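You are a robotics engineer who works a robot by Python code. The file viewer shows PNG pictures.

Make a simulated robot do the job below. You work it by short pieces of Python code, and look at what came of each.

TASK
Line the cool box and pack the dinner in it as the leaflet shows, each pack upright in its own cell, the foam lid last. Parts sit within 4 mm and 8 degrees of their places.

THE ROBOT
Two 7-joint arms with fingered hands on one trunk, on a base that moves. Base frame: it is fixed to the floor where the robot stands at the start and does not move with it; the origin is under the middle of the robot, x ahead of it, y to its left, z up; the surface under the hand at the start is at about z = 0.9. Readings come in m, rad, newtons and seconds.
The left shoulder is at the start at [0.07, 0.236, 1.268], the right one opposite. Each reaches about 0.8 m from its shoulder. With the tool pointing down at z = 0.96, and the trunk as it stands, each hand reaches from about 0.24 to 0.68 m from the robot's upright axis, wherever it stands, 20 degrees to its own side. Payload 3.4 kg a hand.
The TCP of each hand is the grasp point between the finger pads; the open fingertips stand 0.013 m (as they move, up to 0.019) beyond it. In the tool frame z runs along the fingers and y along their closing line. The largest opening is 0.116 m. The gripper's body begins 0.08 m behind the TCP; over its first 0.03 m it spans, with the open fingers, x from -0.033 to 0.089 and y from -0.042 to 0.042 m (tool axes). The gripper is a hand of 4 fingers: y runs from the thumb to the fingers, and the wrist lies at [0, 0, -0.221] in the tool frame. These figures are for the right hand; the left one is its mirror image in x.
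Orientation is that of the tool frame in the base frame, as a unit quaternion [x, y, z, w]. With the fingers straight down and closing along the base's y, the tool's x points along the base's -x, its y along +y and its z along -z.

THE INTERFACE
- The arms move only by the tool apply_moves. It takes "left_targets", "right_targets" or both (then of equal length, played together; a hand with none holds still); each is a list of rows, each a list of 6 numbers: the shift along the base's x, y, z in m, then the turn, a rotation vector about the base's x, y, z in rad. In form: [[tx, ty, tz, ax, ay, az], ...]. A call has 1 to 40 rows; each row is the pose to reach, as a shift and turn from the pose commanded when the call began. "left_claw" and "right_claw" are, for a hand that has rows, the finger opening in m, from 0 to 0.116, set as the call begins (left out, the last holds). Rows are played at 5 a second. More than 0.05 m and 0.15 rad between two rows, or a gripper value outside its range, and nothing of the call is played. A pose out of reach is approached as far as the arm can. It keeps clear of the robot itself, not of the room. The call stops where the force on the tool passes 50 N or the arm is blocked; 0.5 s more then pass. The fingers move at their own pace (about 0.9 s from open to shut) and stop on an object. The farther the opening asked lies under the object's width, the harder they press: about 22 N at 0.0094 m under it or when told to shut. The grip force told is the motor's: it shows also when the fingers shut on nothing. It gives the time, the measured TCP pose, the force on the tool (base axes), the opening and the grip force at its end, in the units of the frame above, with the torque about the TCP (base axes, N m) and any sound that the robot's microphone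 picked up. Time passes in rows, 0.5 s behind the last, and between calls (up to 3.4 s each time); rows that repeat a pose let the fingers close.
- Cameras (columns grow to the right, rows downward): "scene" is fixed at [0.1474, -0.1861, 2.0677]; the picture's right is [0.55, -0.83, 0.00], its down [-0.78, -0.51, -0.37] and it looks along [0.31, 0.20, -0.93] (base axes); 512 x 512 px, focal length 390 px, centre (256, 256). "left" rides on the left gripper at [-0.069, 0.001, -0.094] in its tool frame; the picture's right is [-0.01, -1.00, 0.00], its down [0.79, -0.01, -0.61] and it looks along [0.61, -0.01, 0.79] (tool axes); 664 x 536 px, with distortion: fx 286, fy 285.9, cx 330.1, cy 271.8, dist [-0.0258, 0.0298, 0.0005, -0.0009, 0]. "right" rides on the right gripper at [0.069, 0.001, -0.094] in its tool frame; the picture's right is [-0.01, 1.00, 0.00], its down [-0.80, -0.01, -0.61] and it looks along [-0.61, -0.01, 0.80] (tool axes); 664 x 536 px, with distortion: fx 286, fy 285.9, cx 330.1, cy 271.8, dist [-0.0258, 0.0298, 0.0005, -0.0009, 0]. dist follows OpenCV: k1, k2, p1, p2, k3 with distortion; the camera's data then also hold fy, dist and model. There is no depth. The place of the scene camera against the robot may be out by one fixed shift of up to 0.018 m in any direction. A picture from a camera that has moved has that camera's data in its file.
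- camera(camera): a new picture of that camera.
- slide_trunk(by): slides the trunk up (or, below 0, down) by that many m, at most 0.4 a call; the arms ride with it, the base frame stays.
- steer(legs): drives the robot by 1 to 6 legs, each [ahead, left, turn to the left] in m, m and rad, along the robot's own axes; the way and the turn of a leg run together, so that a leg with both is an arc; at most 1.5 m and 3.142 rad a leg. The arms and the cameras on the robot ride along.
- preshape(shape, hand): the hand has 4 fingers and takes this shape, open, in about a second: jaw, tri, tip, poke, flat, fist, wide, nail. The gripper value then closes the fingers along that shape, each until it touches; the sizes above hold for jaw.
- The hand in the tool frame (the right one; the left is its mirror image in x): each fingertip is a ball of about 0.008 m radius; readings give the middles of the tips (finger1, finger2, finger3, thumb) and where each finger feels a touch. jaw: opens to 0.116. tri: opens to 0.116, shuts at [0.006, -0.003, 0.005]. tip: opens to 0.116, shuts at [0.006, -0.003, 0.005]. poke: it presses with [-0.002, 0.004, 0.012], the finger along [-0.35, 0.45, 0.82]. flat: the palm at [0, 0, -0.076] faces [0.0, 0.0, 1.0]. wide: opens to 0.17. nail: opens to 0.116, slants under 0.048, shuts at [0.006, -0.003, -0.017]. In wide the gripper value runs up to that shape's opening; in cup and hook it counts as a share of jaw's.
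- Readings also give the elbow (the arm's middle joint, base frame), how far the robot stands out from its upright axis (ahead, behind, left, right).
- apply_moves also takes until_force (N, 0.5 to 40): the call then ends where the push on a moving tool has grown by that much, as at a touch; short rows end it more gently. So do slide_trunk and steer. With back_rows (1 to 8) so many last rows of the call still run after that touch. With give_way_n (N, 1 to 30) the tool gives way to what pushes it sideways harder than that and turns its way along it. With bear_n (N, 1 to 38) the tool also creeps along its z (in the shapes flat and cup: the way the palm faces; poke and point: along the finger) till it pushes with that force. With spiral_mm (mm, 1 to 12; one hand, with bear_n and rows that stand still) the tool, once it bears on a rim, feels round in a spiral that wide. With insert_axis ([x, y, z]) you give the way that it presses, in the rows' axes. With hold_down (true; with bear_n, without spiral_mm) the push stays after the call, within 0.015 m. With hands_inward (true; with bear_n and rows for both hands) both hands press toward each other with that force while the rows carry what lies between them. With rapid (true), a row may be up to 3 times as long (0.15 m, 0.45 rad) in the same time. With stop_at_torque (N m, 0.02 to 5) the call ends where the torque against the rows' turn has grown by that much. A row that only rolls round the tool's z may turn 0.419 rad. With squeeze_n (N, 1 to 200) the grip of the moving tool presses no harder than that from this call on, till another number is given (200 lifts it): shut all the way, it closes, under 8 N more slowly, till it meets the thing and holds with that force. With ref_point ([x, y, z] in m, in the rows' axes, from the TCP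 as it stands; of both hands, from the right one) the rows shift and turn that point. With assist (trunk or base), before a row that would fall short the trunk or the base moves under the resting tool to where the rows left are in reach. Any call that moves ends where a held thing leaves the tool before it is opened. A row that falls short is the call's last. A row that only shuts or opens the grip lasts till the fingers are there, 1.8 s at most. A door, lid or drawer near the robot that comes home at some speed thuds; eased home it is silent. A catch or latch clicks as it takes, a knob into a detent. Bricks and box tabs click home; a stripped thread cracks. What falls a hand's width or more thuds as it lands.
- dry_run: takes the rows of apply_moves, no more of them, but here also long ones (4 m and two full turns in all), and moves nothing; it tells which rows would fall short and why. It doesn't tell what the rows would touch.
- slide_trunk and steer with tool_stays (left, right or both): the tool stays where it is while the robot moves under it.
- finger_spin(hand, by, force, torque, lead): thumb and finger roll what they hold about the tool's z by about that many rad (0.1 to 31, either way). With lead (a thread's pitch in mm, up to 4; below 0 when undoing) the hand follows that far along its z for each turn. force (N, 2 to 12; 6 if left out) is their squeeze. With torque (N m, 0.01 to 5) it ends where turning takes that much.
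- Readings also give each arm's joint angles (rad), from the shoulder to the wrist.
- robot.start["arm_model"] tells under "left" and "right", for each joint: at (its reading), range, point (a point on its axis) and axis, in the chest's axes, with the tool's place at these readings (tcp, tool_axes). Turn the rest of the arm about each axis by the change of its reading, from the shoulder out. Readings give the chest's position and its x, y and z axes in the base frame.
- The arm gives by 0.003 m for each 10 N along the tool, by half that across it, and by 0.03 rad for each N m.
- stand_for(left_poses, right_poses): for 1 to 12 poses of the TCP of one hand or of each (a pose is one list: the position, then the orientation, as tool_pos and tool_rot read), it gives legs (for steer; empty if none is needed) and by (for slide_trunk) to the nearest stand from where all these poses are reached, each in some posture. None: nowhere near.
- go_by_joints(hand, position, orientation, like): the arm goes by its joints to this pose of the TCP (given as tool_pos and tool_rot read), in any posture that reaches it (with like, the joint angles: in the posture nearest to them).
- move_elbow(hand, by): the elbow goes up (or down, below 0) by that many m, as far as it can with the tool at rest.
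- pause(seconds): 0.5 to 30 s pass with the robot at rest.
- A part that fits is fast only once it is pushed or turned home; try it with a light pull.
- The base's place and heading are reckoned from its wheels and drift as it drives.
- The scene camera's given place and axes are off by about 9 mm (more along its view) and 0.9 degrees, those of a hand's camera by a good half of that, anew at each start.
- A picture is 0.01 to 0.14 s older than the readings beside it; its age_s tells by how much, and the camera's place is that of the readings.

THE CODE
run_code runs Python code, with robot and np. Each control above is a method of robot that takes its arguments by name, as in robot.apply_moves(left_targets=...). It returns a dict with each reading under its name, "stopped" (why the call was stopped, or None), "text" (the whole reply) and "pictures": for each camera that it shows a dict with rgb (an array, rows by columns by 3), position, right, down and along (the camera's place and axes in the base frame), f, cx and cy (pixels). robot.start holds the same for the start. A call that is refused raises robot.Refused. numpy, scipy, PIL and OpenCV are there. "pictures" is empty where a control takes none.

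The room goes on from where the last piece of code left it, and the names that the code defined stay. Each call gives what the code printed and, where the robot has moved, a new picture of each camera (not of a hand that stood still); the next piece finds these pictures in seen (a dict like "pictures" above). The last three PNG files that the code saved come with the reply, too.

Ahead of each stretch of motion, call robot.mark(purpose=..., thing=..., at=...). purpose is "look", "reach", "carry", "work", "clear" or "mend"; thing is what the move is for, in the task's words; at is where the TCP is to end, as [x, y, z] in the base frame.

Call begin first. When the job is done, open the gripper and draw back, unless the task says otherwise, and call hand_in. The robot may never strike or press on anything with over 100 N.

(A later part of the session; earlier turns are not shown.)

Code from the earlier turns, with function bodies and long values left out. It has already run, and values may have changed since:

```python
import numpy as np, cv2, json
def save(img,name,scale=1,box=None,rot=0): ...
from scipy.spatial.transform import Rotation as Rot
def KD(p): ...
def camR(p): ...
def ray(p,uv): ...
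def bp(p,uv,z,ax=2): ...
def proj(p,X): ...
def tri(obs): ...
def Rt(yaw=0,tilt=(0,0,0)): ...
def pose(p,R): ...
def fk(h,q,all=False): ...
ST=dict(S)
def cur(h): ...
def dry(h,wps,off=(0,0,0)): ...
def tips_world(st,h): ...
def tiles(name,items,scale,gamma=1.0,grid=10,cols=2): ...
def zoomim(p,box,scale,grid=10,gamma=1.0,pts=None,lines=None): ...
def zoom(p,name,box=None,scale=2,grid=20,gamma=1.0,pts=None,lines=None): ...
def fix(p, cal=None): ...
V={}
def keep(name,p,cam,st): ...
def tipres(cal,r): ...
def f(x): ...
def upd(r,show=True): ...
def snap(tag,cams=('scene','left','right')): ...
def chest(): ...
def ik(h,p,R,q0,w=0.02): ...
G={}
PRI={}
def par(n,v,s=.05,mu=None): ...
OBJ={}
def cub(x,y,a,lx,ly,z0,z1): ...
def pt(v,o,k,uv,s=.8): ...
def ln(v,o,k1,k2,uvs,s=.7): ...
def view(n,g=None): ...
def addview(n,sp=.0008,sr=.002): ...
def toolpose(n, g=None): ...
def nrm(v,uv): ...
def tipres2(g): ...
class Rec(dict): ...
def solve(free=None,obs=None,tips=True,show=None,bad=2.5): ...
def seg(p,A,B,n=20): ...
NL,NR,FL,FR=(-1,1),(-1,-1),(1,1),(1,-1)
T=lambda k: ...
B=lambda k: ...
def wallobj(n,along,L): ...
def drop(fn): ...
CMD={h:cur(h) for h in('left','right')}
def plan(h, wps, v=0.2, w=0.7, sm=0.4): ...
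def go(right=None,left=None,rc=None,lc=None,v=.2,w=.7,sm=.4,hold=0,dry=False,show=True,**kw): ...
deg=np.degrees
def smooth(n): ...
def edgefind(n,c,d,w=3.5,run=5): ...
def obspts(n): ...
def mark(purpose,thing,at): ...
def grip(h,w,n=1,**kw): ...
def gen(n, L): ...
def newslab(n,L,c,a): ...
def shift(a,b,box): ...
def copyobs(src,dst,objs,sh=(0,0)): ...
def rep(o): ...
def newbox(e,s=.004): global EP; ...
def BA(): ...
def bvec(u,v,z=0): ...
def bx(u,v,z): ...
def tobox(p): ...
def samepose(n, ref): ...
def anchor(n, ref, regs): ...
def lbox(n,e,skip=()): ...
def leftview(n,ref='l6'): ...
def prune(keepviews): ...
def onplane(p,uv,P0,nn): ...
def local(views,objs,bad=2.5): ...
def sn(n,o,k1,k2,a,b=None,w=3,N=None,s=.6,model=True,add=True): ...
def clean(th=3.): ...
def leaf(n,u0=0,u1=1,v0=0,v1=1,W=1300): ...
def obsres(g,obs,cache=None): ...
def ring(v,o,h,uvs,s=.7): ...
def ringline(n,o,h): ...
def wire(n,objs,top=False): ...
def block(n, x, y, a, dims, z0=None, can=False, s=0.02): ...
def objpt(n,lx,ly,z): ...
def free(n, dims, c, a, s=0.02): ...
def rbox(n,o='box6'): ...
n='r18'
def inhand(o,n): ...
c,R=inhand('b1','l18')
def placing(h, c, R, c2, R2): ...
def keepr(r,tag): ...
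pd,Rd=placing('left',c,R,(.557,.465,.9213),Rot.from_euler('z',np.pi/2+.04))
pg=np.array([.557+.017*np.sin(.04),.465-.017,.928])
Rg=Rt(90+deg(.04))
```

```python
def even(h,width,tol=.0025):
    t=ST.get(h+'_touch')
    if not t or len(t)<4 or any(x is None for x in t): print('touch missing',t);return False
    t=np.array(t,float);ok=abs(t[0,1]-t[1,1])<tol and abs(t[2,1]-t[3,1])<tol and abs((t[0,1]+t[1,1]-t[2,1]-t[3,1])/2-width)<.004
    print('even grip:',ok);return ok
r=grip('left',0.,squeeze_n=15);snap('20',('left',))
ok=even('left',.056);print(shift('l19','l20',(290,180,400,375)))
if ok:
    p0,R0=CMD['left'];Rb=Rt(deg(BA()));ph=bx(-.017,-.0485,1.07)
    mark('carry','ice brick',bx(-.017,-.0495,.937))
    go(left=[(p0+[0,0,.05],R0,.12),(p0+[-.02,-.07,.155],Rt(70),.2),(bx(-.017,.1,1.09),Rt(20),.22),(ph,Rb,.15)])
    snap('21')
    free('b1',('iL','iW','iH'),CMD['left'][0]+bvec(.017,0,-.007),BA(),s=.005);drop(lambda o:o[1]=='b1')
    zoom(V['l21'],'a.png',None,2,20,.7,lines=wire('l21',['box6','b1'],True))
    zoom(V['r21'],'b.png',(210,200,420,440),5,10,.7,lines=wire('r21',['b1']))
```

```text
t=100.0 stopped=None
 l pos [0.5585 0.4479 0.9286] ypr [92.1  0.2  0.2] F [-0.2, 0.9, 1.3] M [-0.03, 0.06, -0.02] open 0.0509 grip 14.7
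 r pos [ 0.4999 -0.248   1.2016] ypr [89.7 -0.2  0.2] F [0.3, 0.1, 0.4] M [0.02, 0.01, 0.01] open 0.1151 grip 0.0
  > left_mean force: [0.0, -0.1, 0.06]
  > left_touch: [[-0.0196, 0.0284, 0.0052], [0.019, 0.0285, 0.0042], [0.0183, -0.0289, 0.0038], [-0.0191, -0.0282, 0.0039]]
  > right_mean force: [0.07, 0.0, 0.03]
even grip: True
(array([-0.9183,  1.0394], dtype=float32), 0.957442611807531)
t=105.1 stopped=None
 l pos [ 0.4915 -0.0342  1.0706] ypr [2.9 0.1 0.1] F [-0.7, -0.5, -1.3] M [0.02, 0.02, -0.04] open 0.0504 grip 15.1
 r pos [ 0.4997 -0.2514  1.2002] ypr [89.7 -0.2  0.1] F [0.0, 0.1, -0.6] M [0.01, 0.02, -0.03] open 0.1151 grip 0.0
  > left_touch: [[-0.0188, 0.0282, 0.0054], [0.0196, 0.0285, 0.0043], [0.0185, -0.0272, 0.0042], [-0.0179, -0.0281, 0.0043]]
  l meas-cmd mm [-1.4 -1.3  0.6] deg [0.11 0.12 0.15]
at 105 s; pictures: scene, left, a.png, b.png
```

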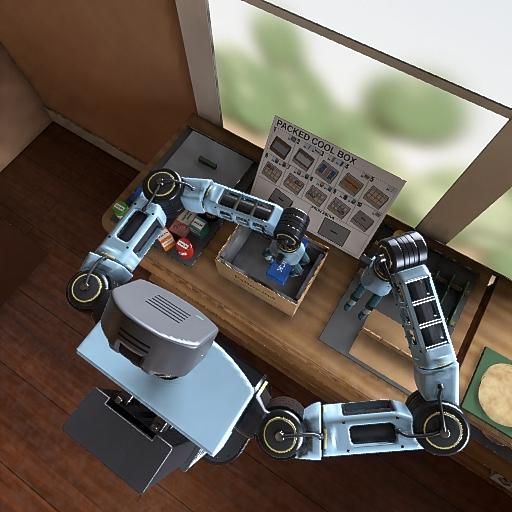

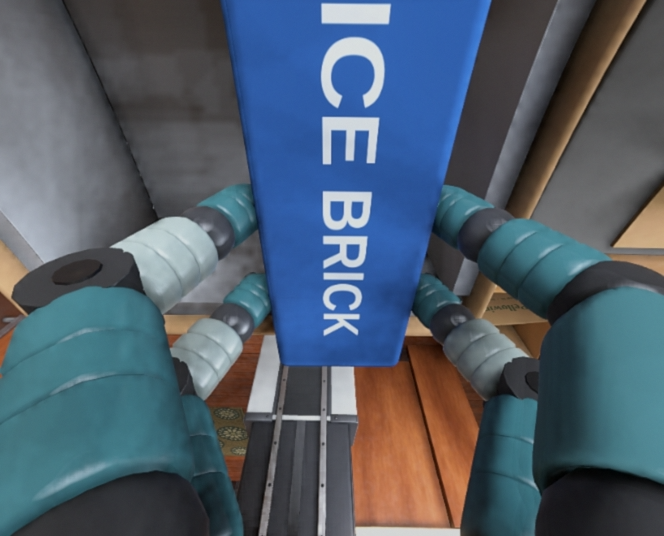

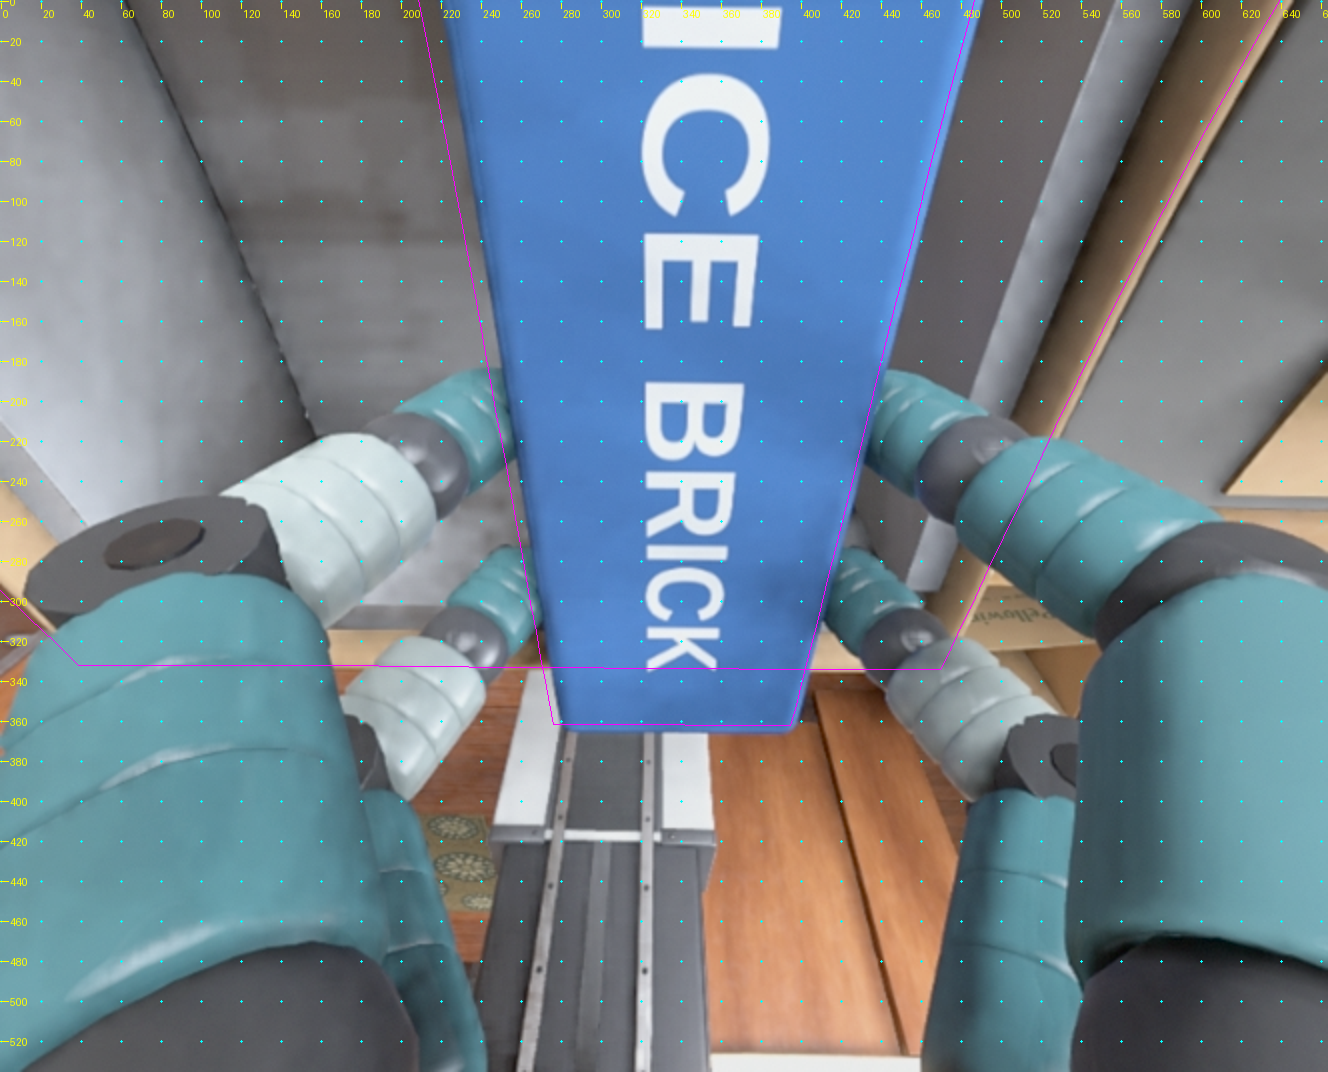

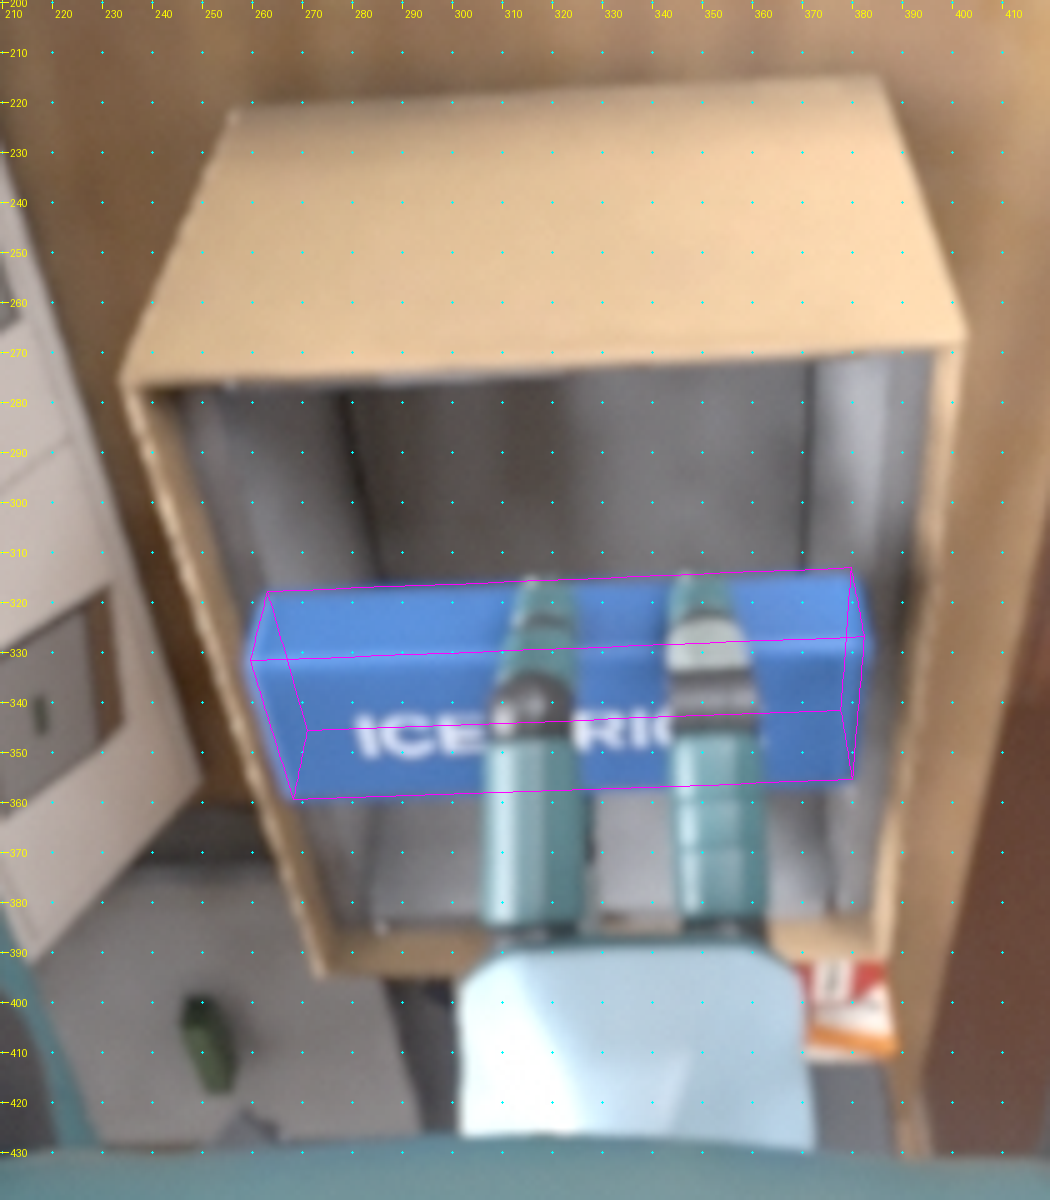

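```python
par('jL',.15,.001);par('jW',.056,.0005);par('jH',.024,.001)
free('b1',('jL','jW','jH'),CMD['left'][0]+bvec(.017,0,-.007),BA(),s=.005)
n='l21'
sn(n,'b1',T(NL),T(FL),(222,8),(277,350),model=False,w=2.5);sn(n,'b1',T(NR),T(FR),(489,8),(400,350),model=False,w=2.5);sn(n,'b1',T(NL),T(NR),(295,365.5),(385,366),model=False,w=2.5)
sn(n,'box6',T(NL),T(NR),(225,333),(262,333),w=3);sn(n,'box6',T(NL),T(NR),(412,335),(428,335),w=3);sn(n,'box6',T(NR),T(FR),(640,8),(533,205),w=4);sn(n,'flo6',T(NL),T(FL),(68,8),(150,195),w=4);sn(n,'inn6',T(NR),T(FR),(625,8),(524,205),w=4)
newslab('R','sl',bx(0,-.124,1.0235),BA())
sn(n,'Rt',(-1,1,1),(1,1,1),(554,8),(488,195),model=False,w=3);sn(n,'Rt',(-1,-1,1),(1,-1,1),(587,8),(510,195),model=False,w=3);sn(n,'Rt',(-1,1,1),(1,1,1),(459,280),model=False,w=3)
rbox('r21');n='r21'
sn(n,'b1',B(NR),B(FR),(270,317.5),(370,313.7),model=False,w=2,N=2);sn(n,'b1',T(NL),T(FL),(275,359.3),(372,356.5),model=False,w=2,N=2);sn(n,'b1',T(FL),T(FR),(260,336),(265.5,353),model=False,w=2);sn(n,'b1',T(NL),T(NR),(383.5,333),(381,352),model=False,w=2)
PRI['Rz']=(1.0235,.0007);PRI['Rp']=(0,.004);PRI['Rr']=(0,.008)
local(['l21','r21'],['b1','R','jL','jW','jH'])
c,R=inhand('b1','l21');rep('R')
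```

```text
rms 1.62 n 27
  bad ('l21', 'box6', (-1, -1, 1), (1, -1, 1)) [1.  0.3 3.5]
  bad ('l21', 'inn6', (-1, -1, 1), (1, -1, 1)) [-1.5 -1.7]
  bad ('l21', 'Rt', (-1, -1, 1), (1, -1, 1)) [-3.7  0.1 -0.5]
b1x=0.5104(0.5) b1y=-0.0330(0.3) b1a=0.0442(2.5) b1z=1.0631(0.5) b1p=0.0136(4.3) b1r=-0.0074(10.3) jL=0.1498(0.7) jW=0.0547(0.3) jH=0.0228(0.7) Rx=0.5135(3.0) Ry=-0.1087(0.5) Rz=1.0231(0.7) Ra=0.0602(4.4) Rp=0.0009(4.0) Rr=0.0051(7.8)
tool [ 0.4923 -0.0339  1.07  ] cmd [ 0.4929 -0.0329  1.07  ] in hand [-18.1  -0.1   6.9] obj in box [   0.5  -49.4 1063.1] ypr [-0.18  0.78 -0.42]
   (1, 1, 0) [  81.5 -117.5  904.5]
   (1, -1, 0) [  81.6 -129.5  904.4]
   (-1, 1, 0) [ -81.8 -119.6  904.6]
   (-1, -1, 0) [ -81.7 -131.6  904.6]
   (1, 1, 1) [  81.6 -118.1 1023. ]
   (1, -1, 1) [  81.8 -130.1 1023. ]
   (-1, 1, 1) [ -81.7 -120.2 1023.2]
   (-1, -1, 1) [ -81.6 -132.2 1023.1]
  inner half [ 96.8 131.3] floor half [ 79.9 114.5] rim 1.0359
at 105 s; pictures: none, as the robot has not moved
```

```python
drop(lambda o:o[0]=='l21' and o[1] in('inn6','Rt'))
p0,R0=CMD['left']
p1=p0+bvec(-.0005,0,0);R1=Rot.from_rotvec(bvec(0,-.008,.003))*R0
mark('carry','ice brick',p1+[0,0,-.134])
go(left=[(p1+[0,0,-.124],R1,.1)])
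r=go(left=[(p1+[0,0,-.1355],R1,.02)],sm=.2,until_force=3)
mark('clear','ice brick',p1+[0,0,.01])
r=grip('left',.063);snap('22',('left',))
pg=objpt('i1',.0175,-.017,.9275);Rg=Rt(90+deg(G['i1a']))
p0,R0=CMD['left'];pu=p0+bvec(0,.004,0);pu[2]=1.02
go(left=[(p0+[0,0,.02],R0,.08),(pu,R0,.15),(bx(-.017,-.03,1.07),R0,.15)],sm=.2)
snap('23')
mark('reach','second ice brick',pg)
go(left=[(bx(-.02,.12,1.08),Rt(25),.22),(pg+[0,-.05,.13],Rt(75),.22),(pg+[0,0,.085],Rg,.15)],lc=.10)
snap('24')
block('b1f',*bx(0,-.0495,0)[:2],BA(),('jL','jW','jH'),z0=.917,s=.005)
zoom(V['l23'],'a.png',None,2,20,.7,lines=wire('l23',['box6','b1f'],True))
zoom(V['l24'],'b.png',None,2,20,.7,lines=wire('l24',['i1','ck','cre','che','sal','noo','bea']))
```

```text
t=107.4 stopped=None
 l pos [ 0.4909 -0.0335  0.947 ] ypr [ 2.7 -0.2  0.1] F [0.2, 0.4, -2.2] M [-0.01, 0.01, 0.0] open 0.0504 grip 14.5
 r pos [ 0.4997 -0.2516  1.2002] ypr [89.7 -0.2  0.1] F [-0.4, 0.0, -0.3] M [-0.04, 0.0, 0.0] open 0.1151 grip 0.0
  > left_touch: [[-0.0181, 0.0284, 0.0052], [0.0186, 0.0272, 0.0041], [0.0186, -0.0279, 0.0046], [-0.0176, -0.0281, 0.0047]]
  l meas-cmd mm [-1.5 -0.5  1. ] deg [ 0.1   0.23 -0.14]
t=109.0 stopped=stopped in row 4 (left hand): the force on the tool changed by as much as was asked; the commanded pose now lies on the row's line, as far along as the tool got
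 l pos [ 0.4912 -0.0326  0.9356] ypr [ 2.7 -0.2  0.1] F [-0.1, -0.7, -1.1] M [0.06, -0.02, 0.01] open 0.0504 grip 15.5
 r pos [ 0.4997 -0.2517  1.2001] ypr [89.7 -0.2  0.1] F [0.2, -0.6, 0.7] M [0.02, 0.01, -0.03] open 0.1151 grip 0.0
  > left_touch: [[-0.0196, 0.0278, 0.0059], [0.019, 0.0283, 0.0036], [0.0189, -0.0278, 0.0044], [-0.0177, -0.0278, 0.0036]]
  > stopped in row 4 (left hand): the force on the tool changed by as much as was asked; the commanded pose now lies on the row's line, as far along as the tool got
t=110.0 stopped=None
 l pos [ 0.4912 -0.0322  0.9359] ypr [ 2.9 -0.2  0.1] F [0.1, 0.2, -0.3] M [-0.03, 0.0, -0.01] open 0.0628 grip 0.1
 r pos [ 0.4996 -0.2515  1.2002] ypr [89.7 -0.2  0.1] F [1.2, -0.1, 0.5] M [0.01, -0.01, 0.01] open 0.1151 grip 0.1
  > left_mean force: [-0.23, -0.48, -0.46]
  > right_mean force: [0.07, -0.05, 0.05]
t=112.0 stopped=None
 l pos [ 0.4927 -0.0154  1.0714] ypr [ 2.9 -0.3 -0. ] F [0.0, -0.3, -0.3] M [-0.03, 0.01, -0.03] open 0.0631 grip 0.0
 r pos [ 0.4996 -0.2516  1.2002] ypr [89.7 -0.2  0.1] F [-0.8, 0.1, 0.5] M [-0.01, 0.01, -0.01] open 0.1151 grip 0.0
  l meas-cmd mm [ 0.7 -0.9  1.4] deg [-0.11 -0.12  0.11]
t=115.9 stopped=None
 l pos [0.4931 0.451  1.0156] ypr [92.7 -0.3 -0.2] F [-0.1, 0.2, 0.3] M [-0.01, 0.02, -0.01] open 0.0997 grip 0.1
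 r pos [ 0.4993 -0.2489  1.2004] ypr [89.7 -0.2  0.2] F [0.6, 0.4, -0.5] M [0.04, 0.03, 0.01] open 0.1151 grip 0.1
  l meas-cmd mm [ 2.5 -1.2  3.1] deg [ 0.33 -0.15 -0.11]
at 116 s; pictures: scene, left, a.png, b.png
```

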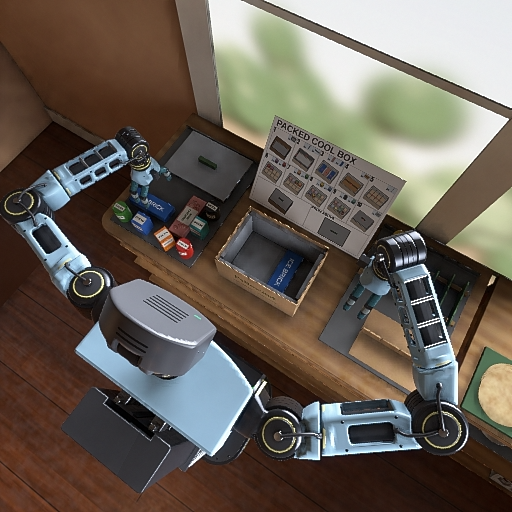

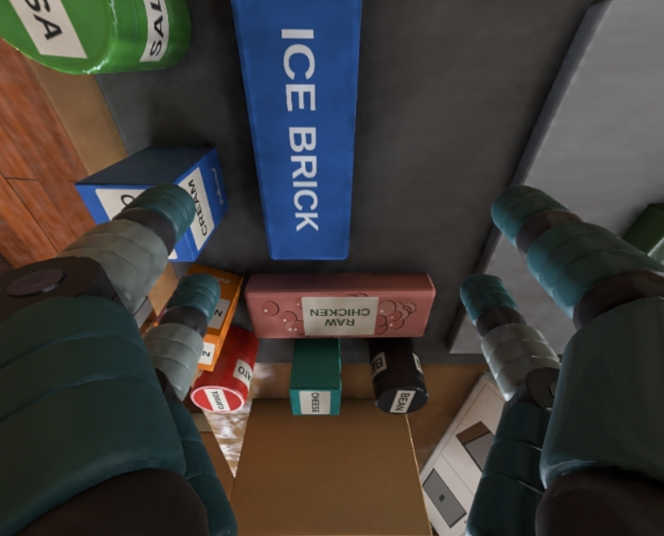

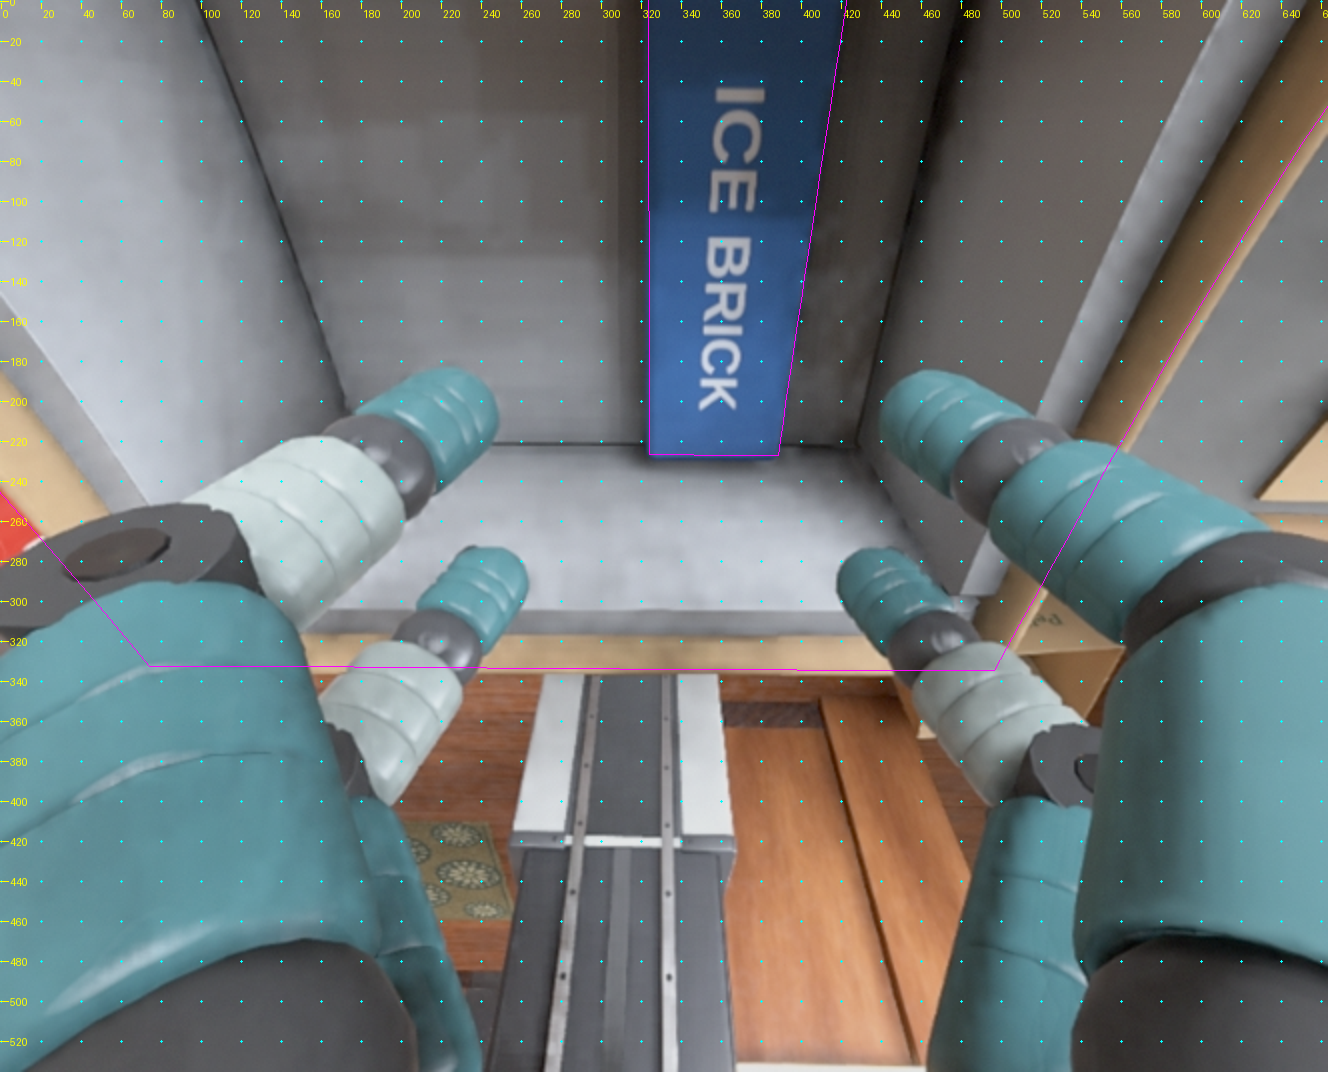

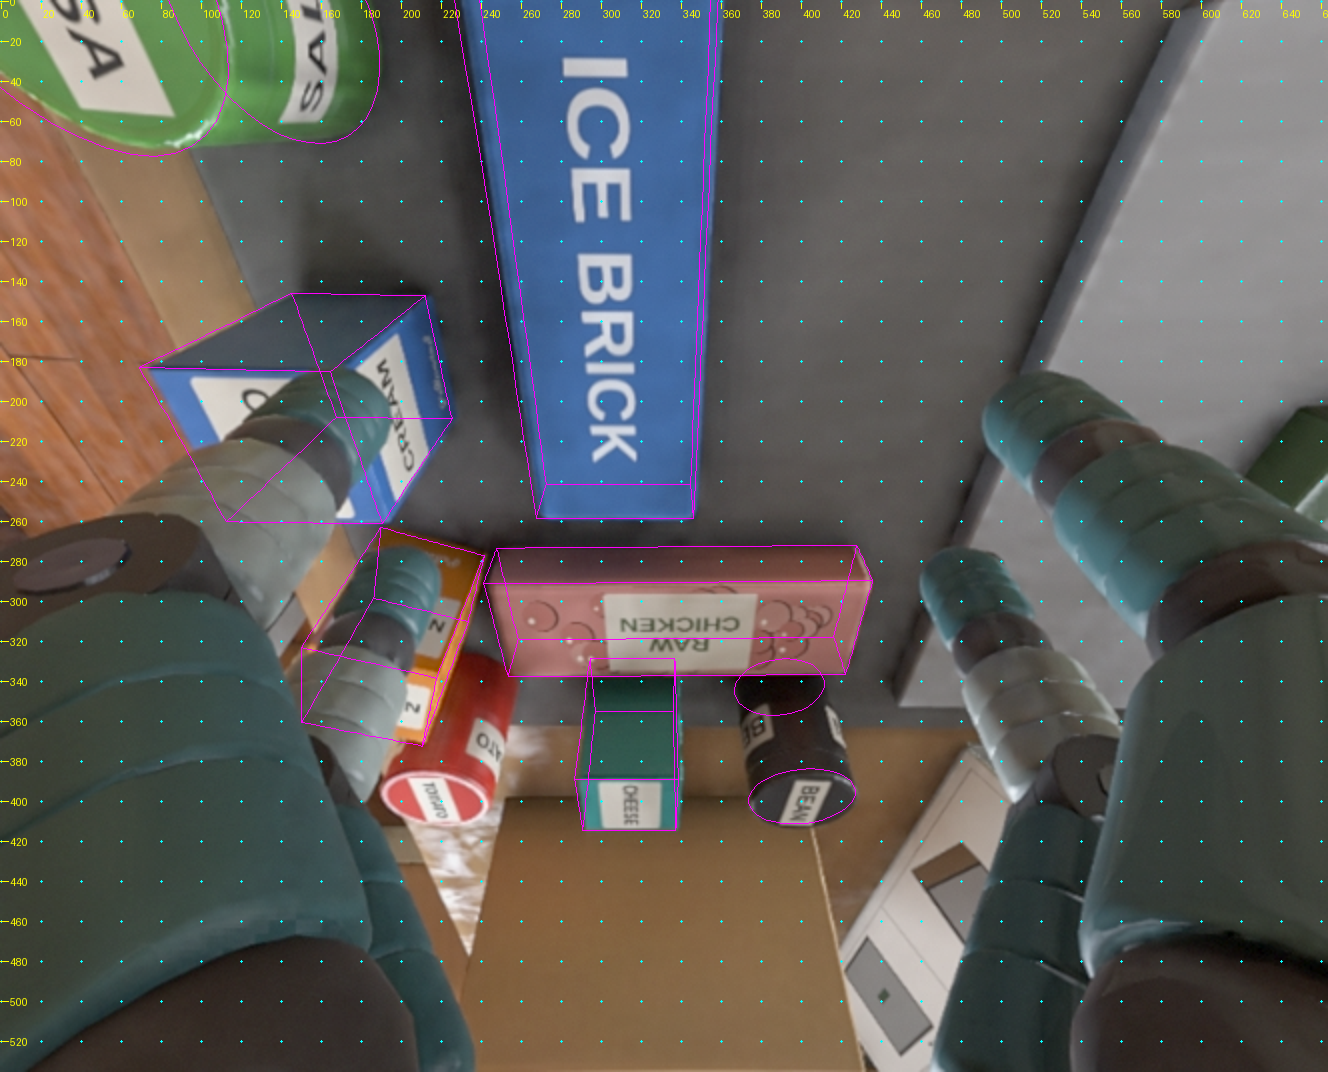

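```python
def go(right=None,left=None,rc=None,lc=None,v=.2,w=.7,sm=.4,hold=0,dry=False,show=True,**kw):
    rows={h:plan(h,x,v,w,sm) for h,x in(('right',right),('left',left)) if x is not None}
    n=max(len(r) for r in rows.values())+hold
    for h in rows: rows[h]+= [rows[h][-1]]*(n-len(rows[h]));kw[h+'_targets']=rows[h]
    if dry:
        print(n,[l for l in robot.dry_run(**{h+'_targets':rows[h] for h in rows})['text'].split('\n') if 'fingertips' not in l]);return
    if rc is not None: kw['right_claw']=rc
    if lc is not None: kw['left_claw']=lc
    r=upd(robot.apply_moves(**kw),False);brief(r,rows)
    for h in rows:
        L=np.vstack([np.zeros(6),rows[h]]);l=L[-1]
        if r['stopped']:
            D=np.array([np.interp(np.linspace(0,len(L)-1,400),np.arange(len(L)),L[:,k]) for k in range(6)]).T
            l=D[np.argmin(np.linalg.norm(CMD[h][0]+D[:,:3]-cur(h)[0],axis=1))]
        CMD[h]=(CMD[h][0]+l[:3],Rot.from_rotvec(l[3:])*CMD[h][1])
        print('  %s meas-cmd mm'%h[0],np.round((cur(h)[0]-CMD[h][0])*1000,1),'deg',np.round((cur(h)[1]*CMD[h][1].inv()).as_rotvec(degrees=True),2))
    return r
def brief(r,hs):
    s='t=%.1f stopped=%s'%(r['clock'],r['stopped'])
    for h in hs:
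        R=Rot.from_quat(r[h+'_tool_rot'])*Rt().inv();ST[h+'_touch']=r.get(h+'_touch')
        s+='\n %s pos %s ypr %s F %s open %.4f grip %.1f touch %s'%(h[0],np.array(r[h+'_tool_pos']),np.round(R.as_euler('ZYX',degrees=True),1),r.get(h+'_mean force',r[h+'_ft_force']),r[h+'_opening'],r[h+'_grip_force'],r.get(h+'_touch'))
    for l in r['text'].split('\n'):
        if any(w in l.lower() for w in('sound','short','heard','thud','click')): s+='\n  > '+l
    print(s)
def grip(h,w,n=1,**kw):
    r=upd(robot.apply_moves(**{h+'_targets':[[0.]*6]*n,h+'_claw':w},**kw),False);brief(r,[h]);return r
def resync(n,k=.8):
    h=V[n]['cam'];tp,TR=toolpose(n);d=tp-CMD[h][0];dr=(Rot.from_matrix(TR)*CMD[h][1].inv()).as_rotvec()
    CMD[h]=(CMD[h][0]+k*d,Rot.from_rotvec(.6*dr)*CMD[h][1]);print('resync',h,np.round(d*1000,1),np.round(deg(dr),2))
n='l24'
sn(n,'i1',T(NL),T(NR),(231,8),(268,248),w=4);sn(n,'i1',T(FL),T(FR),(362,8),(350,248),w=4);sn(n,'i1',T(NR),T(FR),(278,259.5),(340,259.5),w=2.5)
sn(n,'ck',T(NR),T(FR),(262,338),(412,337),w=2.5);sn(n,'ck',T(FL),T(FR),(434,295),(424,332),w=2.5);sn(n,'ck',T(NL),T(NR),(244,296),(253,332),w=2.5);sn(n,'ck',B(NL),B(FL),(260,273),(415,273),w=2.5)
tiles('a.png',[(V[n],(180,300,450,425),None,wire(n,['che','bea','tom'])),],4.6,gamma=.6,grid=10,cols=1)
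for k,uv in[(T(NR),(291.7,415)),(T(FR),(339,415)),(T(FL),(341.3,388.5)),(T(NL),(289.5,388.5))]: pt(n,'che',k,uv,.9)
for k,uv in[(B(FL),(215,146.7)),(B(NL),(147,146.7)),(T(NL),(74.5,183)),(B(FR),(228,209))]: pt(n,'cre',k,uv,1.2)
ring(n,'bea',1,[(400,413.3),(376,403),(428.7,396),(420,408),(385,410.5)]);ring(n,'tom',1,[(220,412.3),(190.5,396),(244,402),(200,407)])
ring(n,'sal',1,[(75,74.5),(30,62),(5,43)],1);ring(n,'sal',0,[(191,33),(186,54),(165,69)],1)
solve(show=lambda n:n[:2] in('i1','ck','kW','kL','kH','ch','cr','be','mt','zt','to','sa','no') and '_' not in n)
resync('l24')
```

```text
rms 0.73 n 360
  bad ('l1', 'flo', (-1, -1, 1), (1, -1, 1)) [-1.8]
  bad ('l21', 'box6', (-1, -1, 1), (1, -1, 1)) [-0.2 -0.8  2.6]
zt=0.9008(0.6) mt=0.0086(0.7) ch=0.0041(0.2) kW=0.0551(0.5) kL=0.1496(0.4) kH=0.0221(0.5) i1x=0.4725(0.4) i1y=0.4683(0.6) i1a=0.0470(2.3) ckx=0.5022(0.4) cky=0.3384(0.4) cka=0.0598(2.9) chW=0.0424(0.4) chL=0.0416(0.3) chH=0.0638(0.4) crW=0.0415(0.5) crL=0.0410(0.5) crH=0.0640(0.6) noW=0.0417(0.7) noL=0.0419(0.5) noH=0.0648(1.0) toD=0.0462(0.3) toH=0.0613(0.6) saD=0.0450(1.1) saH=0.0633(1.2) beD=0.0457(0.4) beH=0.0603(0.6) chex=0.4847(0.3) chey=0.2751(0.4) chea=0.0426(6.2) crex=0.3956(0.5) crey=0.4393(0.5) crea=0.0347(9.1) noox=0.3935(0.4) nooy=0.3435(0.5) nooa=-0.3077(8.9) tomx=0.4016(0.3) tomy=0.2717(0.4) salx=0.3929(0.6) saly=0.5215(0.7) beax=0.5598(0.4) beay=0.2770(0.5)
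resync left [1.9 0.1 1.3] [ 0.35 -0.02  0.13]
at 116 s; pictures: a.png
```

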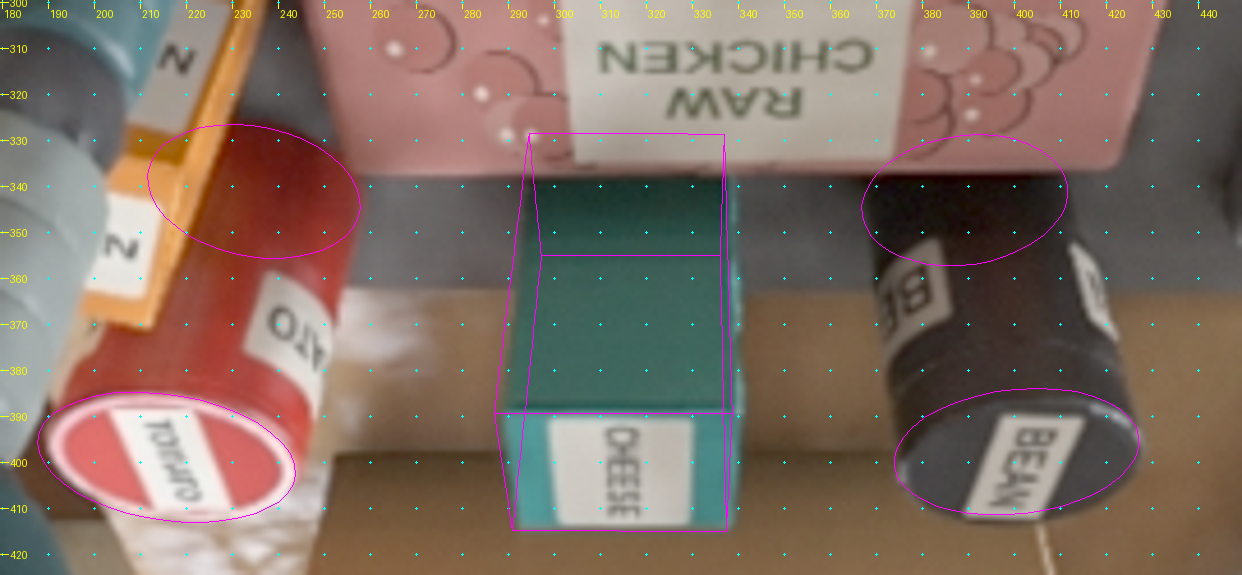

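```python
pg=objpt('i1',.0175,-.017,.9275);Rg=Rt(90+deg(G['i1a']))
mark('reach','second ice brick',pg)
go(left=[(pg+[0,0,.05],Rg,.1),(pg,Rg,.07)])
snap('25',('left',))
VERB=True
a=sn('l25','i1',T(NR),T(FR),*proj(view('l25'),[OBJ['i1'](G)((-.5,-1,1)),OBJ['i1'](G)((.5,-1,1))]),w=6,add=False)
b=sn('l25','i1',T(FL),T(FR),*proj(view('l25'),[OBJ['i1'](G)((1,.3,1)),OBJ['i1'](G)((1,-.8,1))]),w=8,add=False)
VERB=False
if len(a)>=2 and len(b)>=2:
    r=grip('left',0.,squeeze_n=15);even('left',.056);snap('26',('left',));print(ST['left_fingertips'])
zoom(V['l25'],'a.png',None,1.5,20,.7,lines=wire('l25',['i1'],True))
```

```text
t=117.9 stopped=None
 l pos [0.4885 0.4531 0.928 ] ypr [92.6 -0.2 -0.1] F [-0.9, 1.1, -0.2] open 0.0997 grip 0.0 touch None
  l meas-cmd mm [-2.3  0.9  0.5] deg [ 0.24 -0.08 -0.1 ]
   l25 i1 (-1, -1, 1) (1, -1, 1) [0.7, 0.7]
   l25 i1 (1, 1, 1) (1, -1, 1) [2.5, 1.8, 1.3]
t=121.2 stopped=None
 l pos [0.4884 0.4529 0.9279] ypr [92.7 -0.3 -0.2] F [-0.06, 0.11, 0.1] open 0.0433 grip 15.2 touch [[-0.0195, 0.0422, 0.0052], [0.0196, 0.0421, 0.0052], [0.0189, -0.014, 0.004], [-0.0183, -0.0141, 0.0047]]
even grip: True
[[-0.0187, 0.0479, 0.0055], [0.0192, 0.0479, 0.0052], [0.0191, -0.0203, 0.0033], [-0.0186, -0.0195, 0.0032]]
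at 121 s; pictures: scene, left, a.png
```

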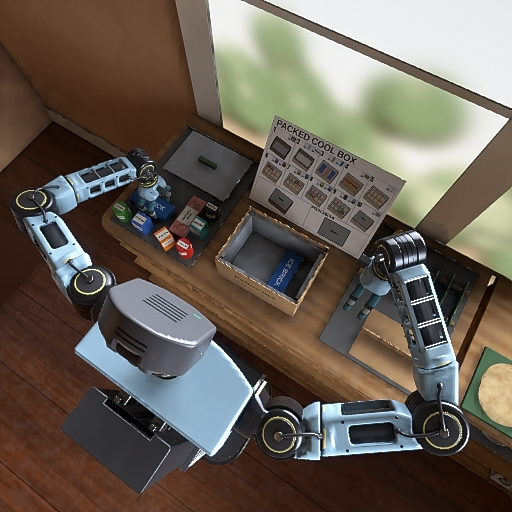

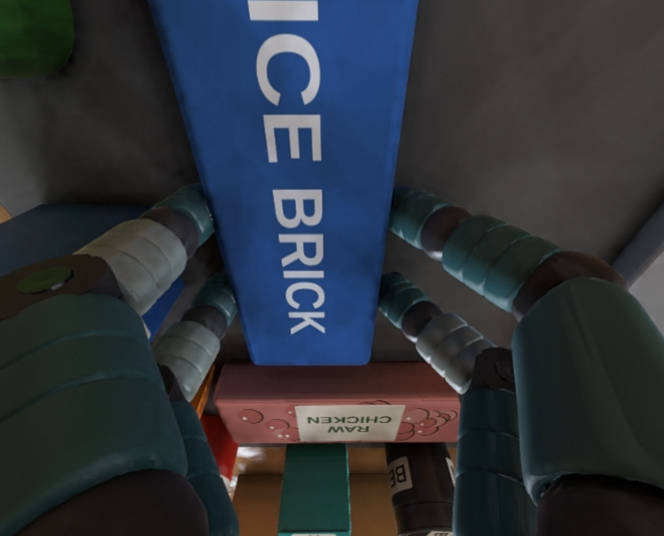

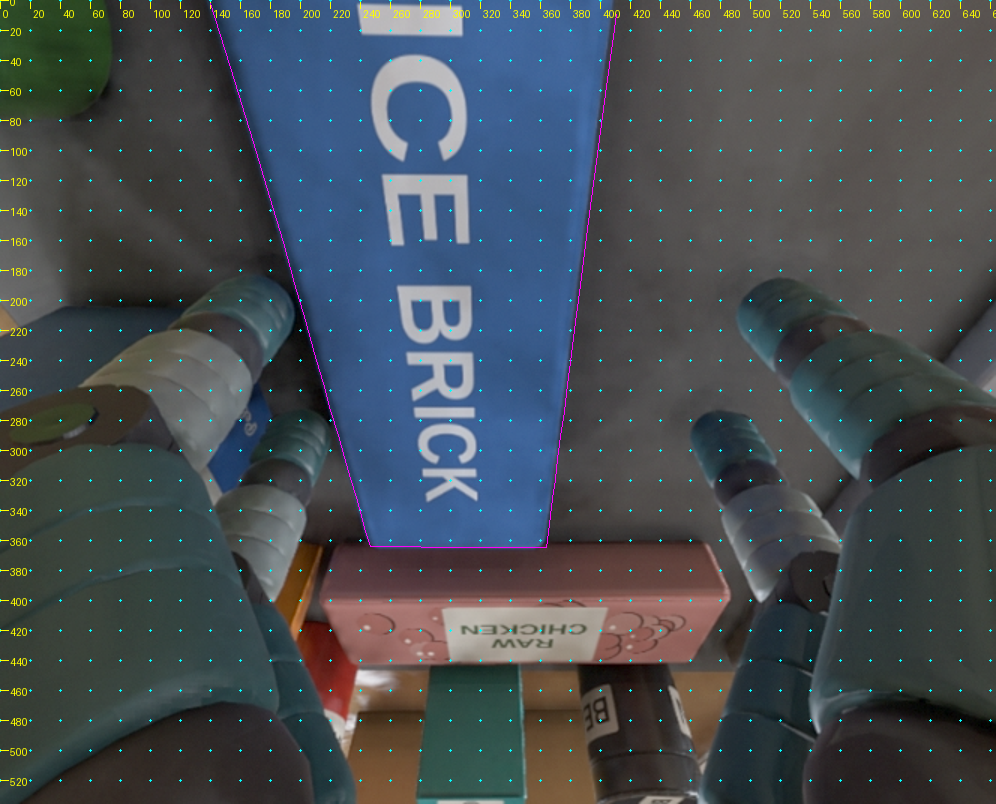

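```python
p0,R0=CMD['left'];Rb=Rt(deg(BA()));ph=bx(-.0175,.049,1.07)
mark('carry','second ice brick',bx(-.0175,.049,.936))
go(left=[(p0+[0,0,.07],R0,.12),(p0+[0,-.07,.155],Rt(70),.2),(bx(-.017,.16,1.09),Rt(20),.22),(ph,Rb,.15)])
snap('27')
free('b2',('jL','jW','jH'),CMD['left'][0]+bvec(.0175,.014,-.007),BA(),s=.005)
zoom(V['l27'],'a.png',None,2,20,.7,lines=wire('l27',['box6','b2','b1f','Lt'],True))
zoom(V['r27'],'b.png',(210,200,420,440),5,10,.7,lines=wire('r27',['b2']))
```

```text
t=125.6 stopped=None
 l pos [0.4862 0.062  1.0711] ypr [2.9 0.2 0.1] F [-1.9, 0.1, -1.8] open 0.0433 grip 15.4 touch [[-0.0192, 0.0416, 0.0045], [0.019, 0.0419, 0.0045], [0.0187, -0.0139, 0.0037], [-0.0182, -0.014, 0.0046]]
  l meas-cmd mm [-1.5 -2.2  1.1] deg [0.11 0.23 0.13]
at 126 s; pictures: scene, left, a.png, b.png
```

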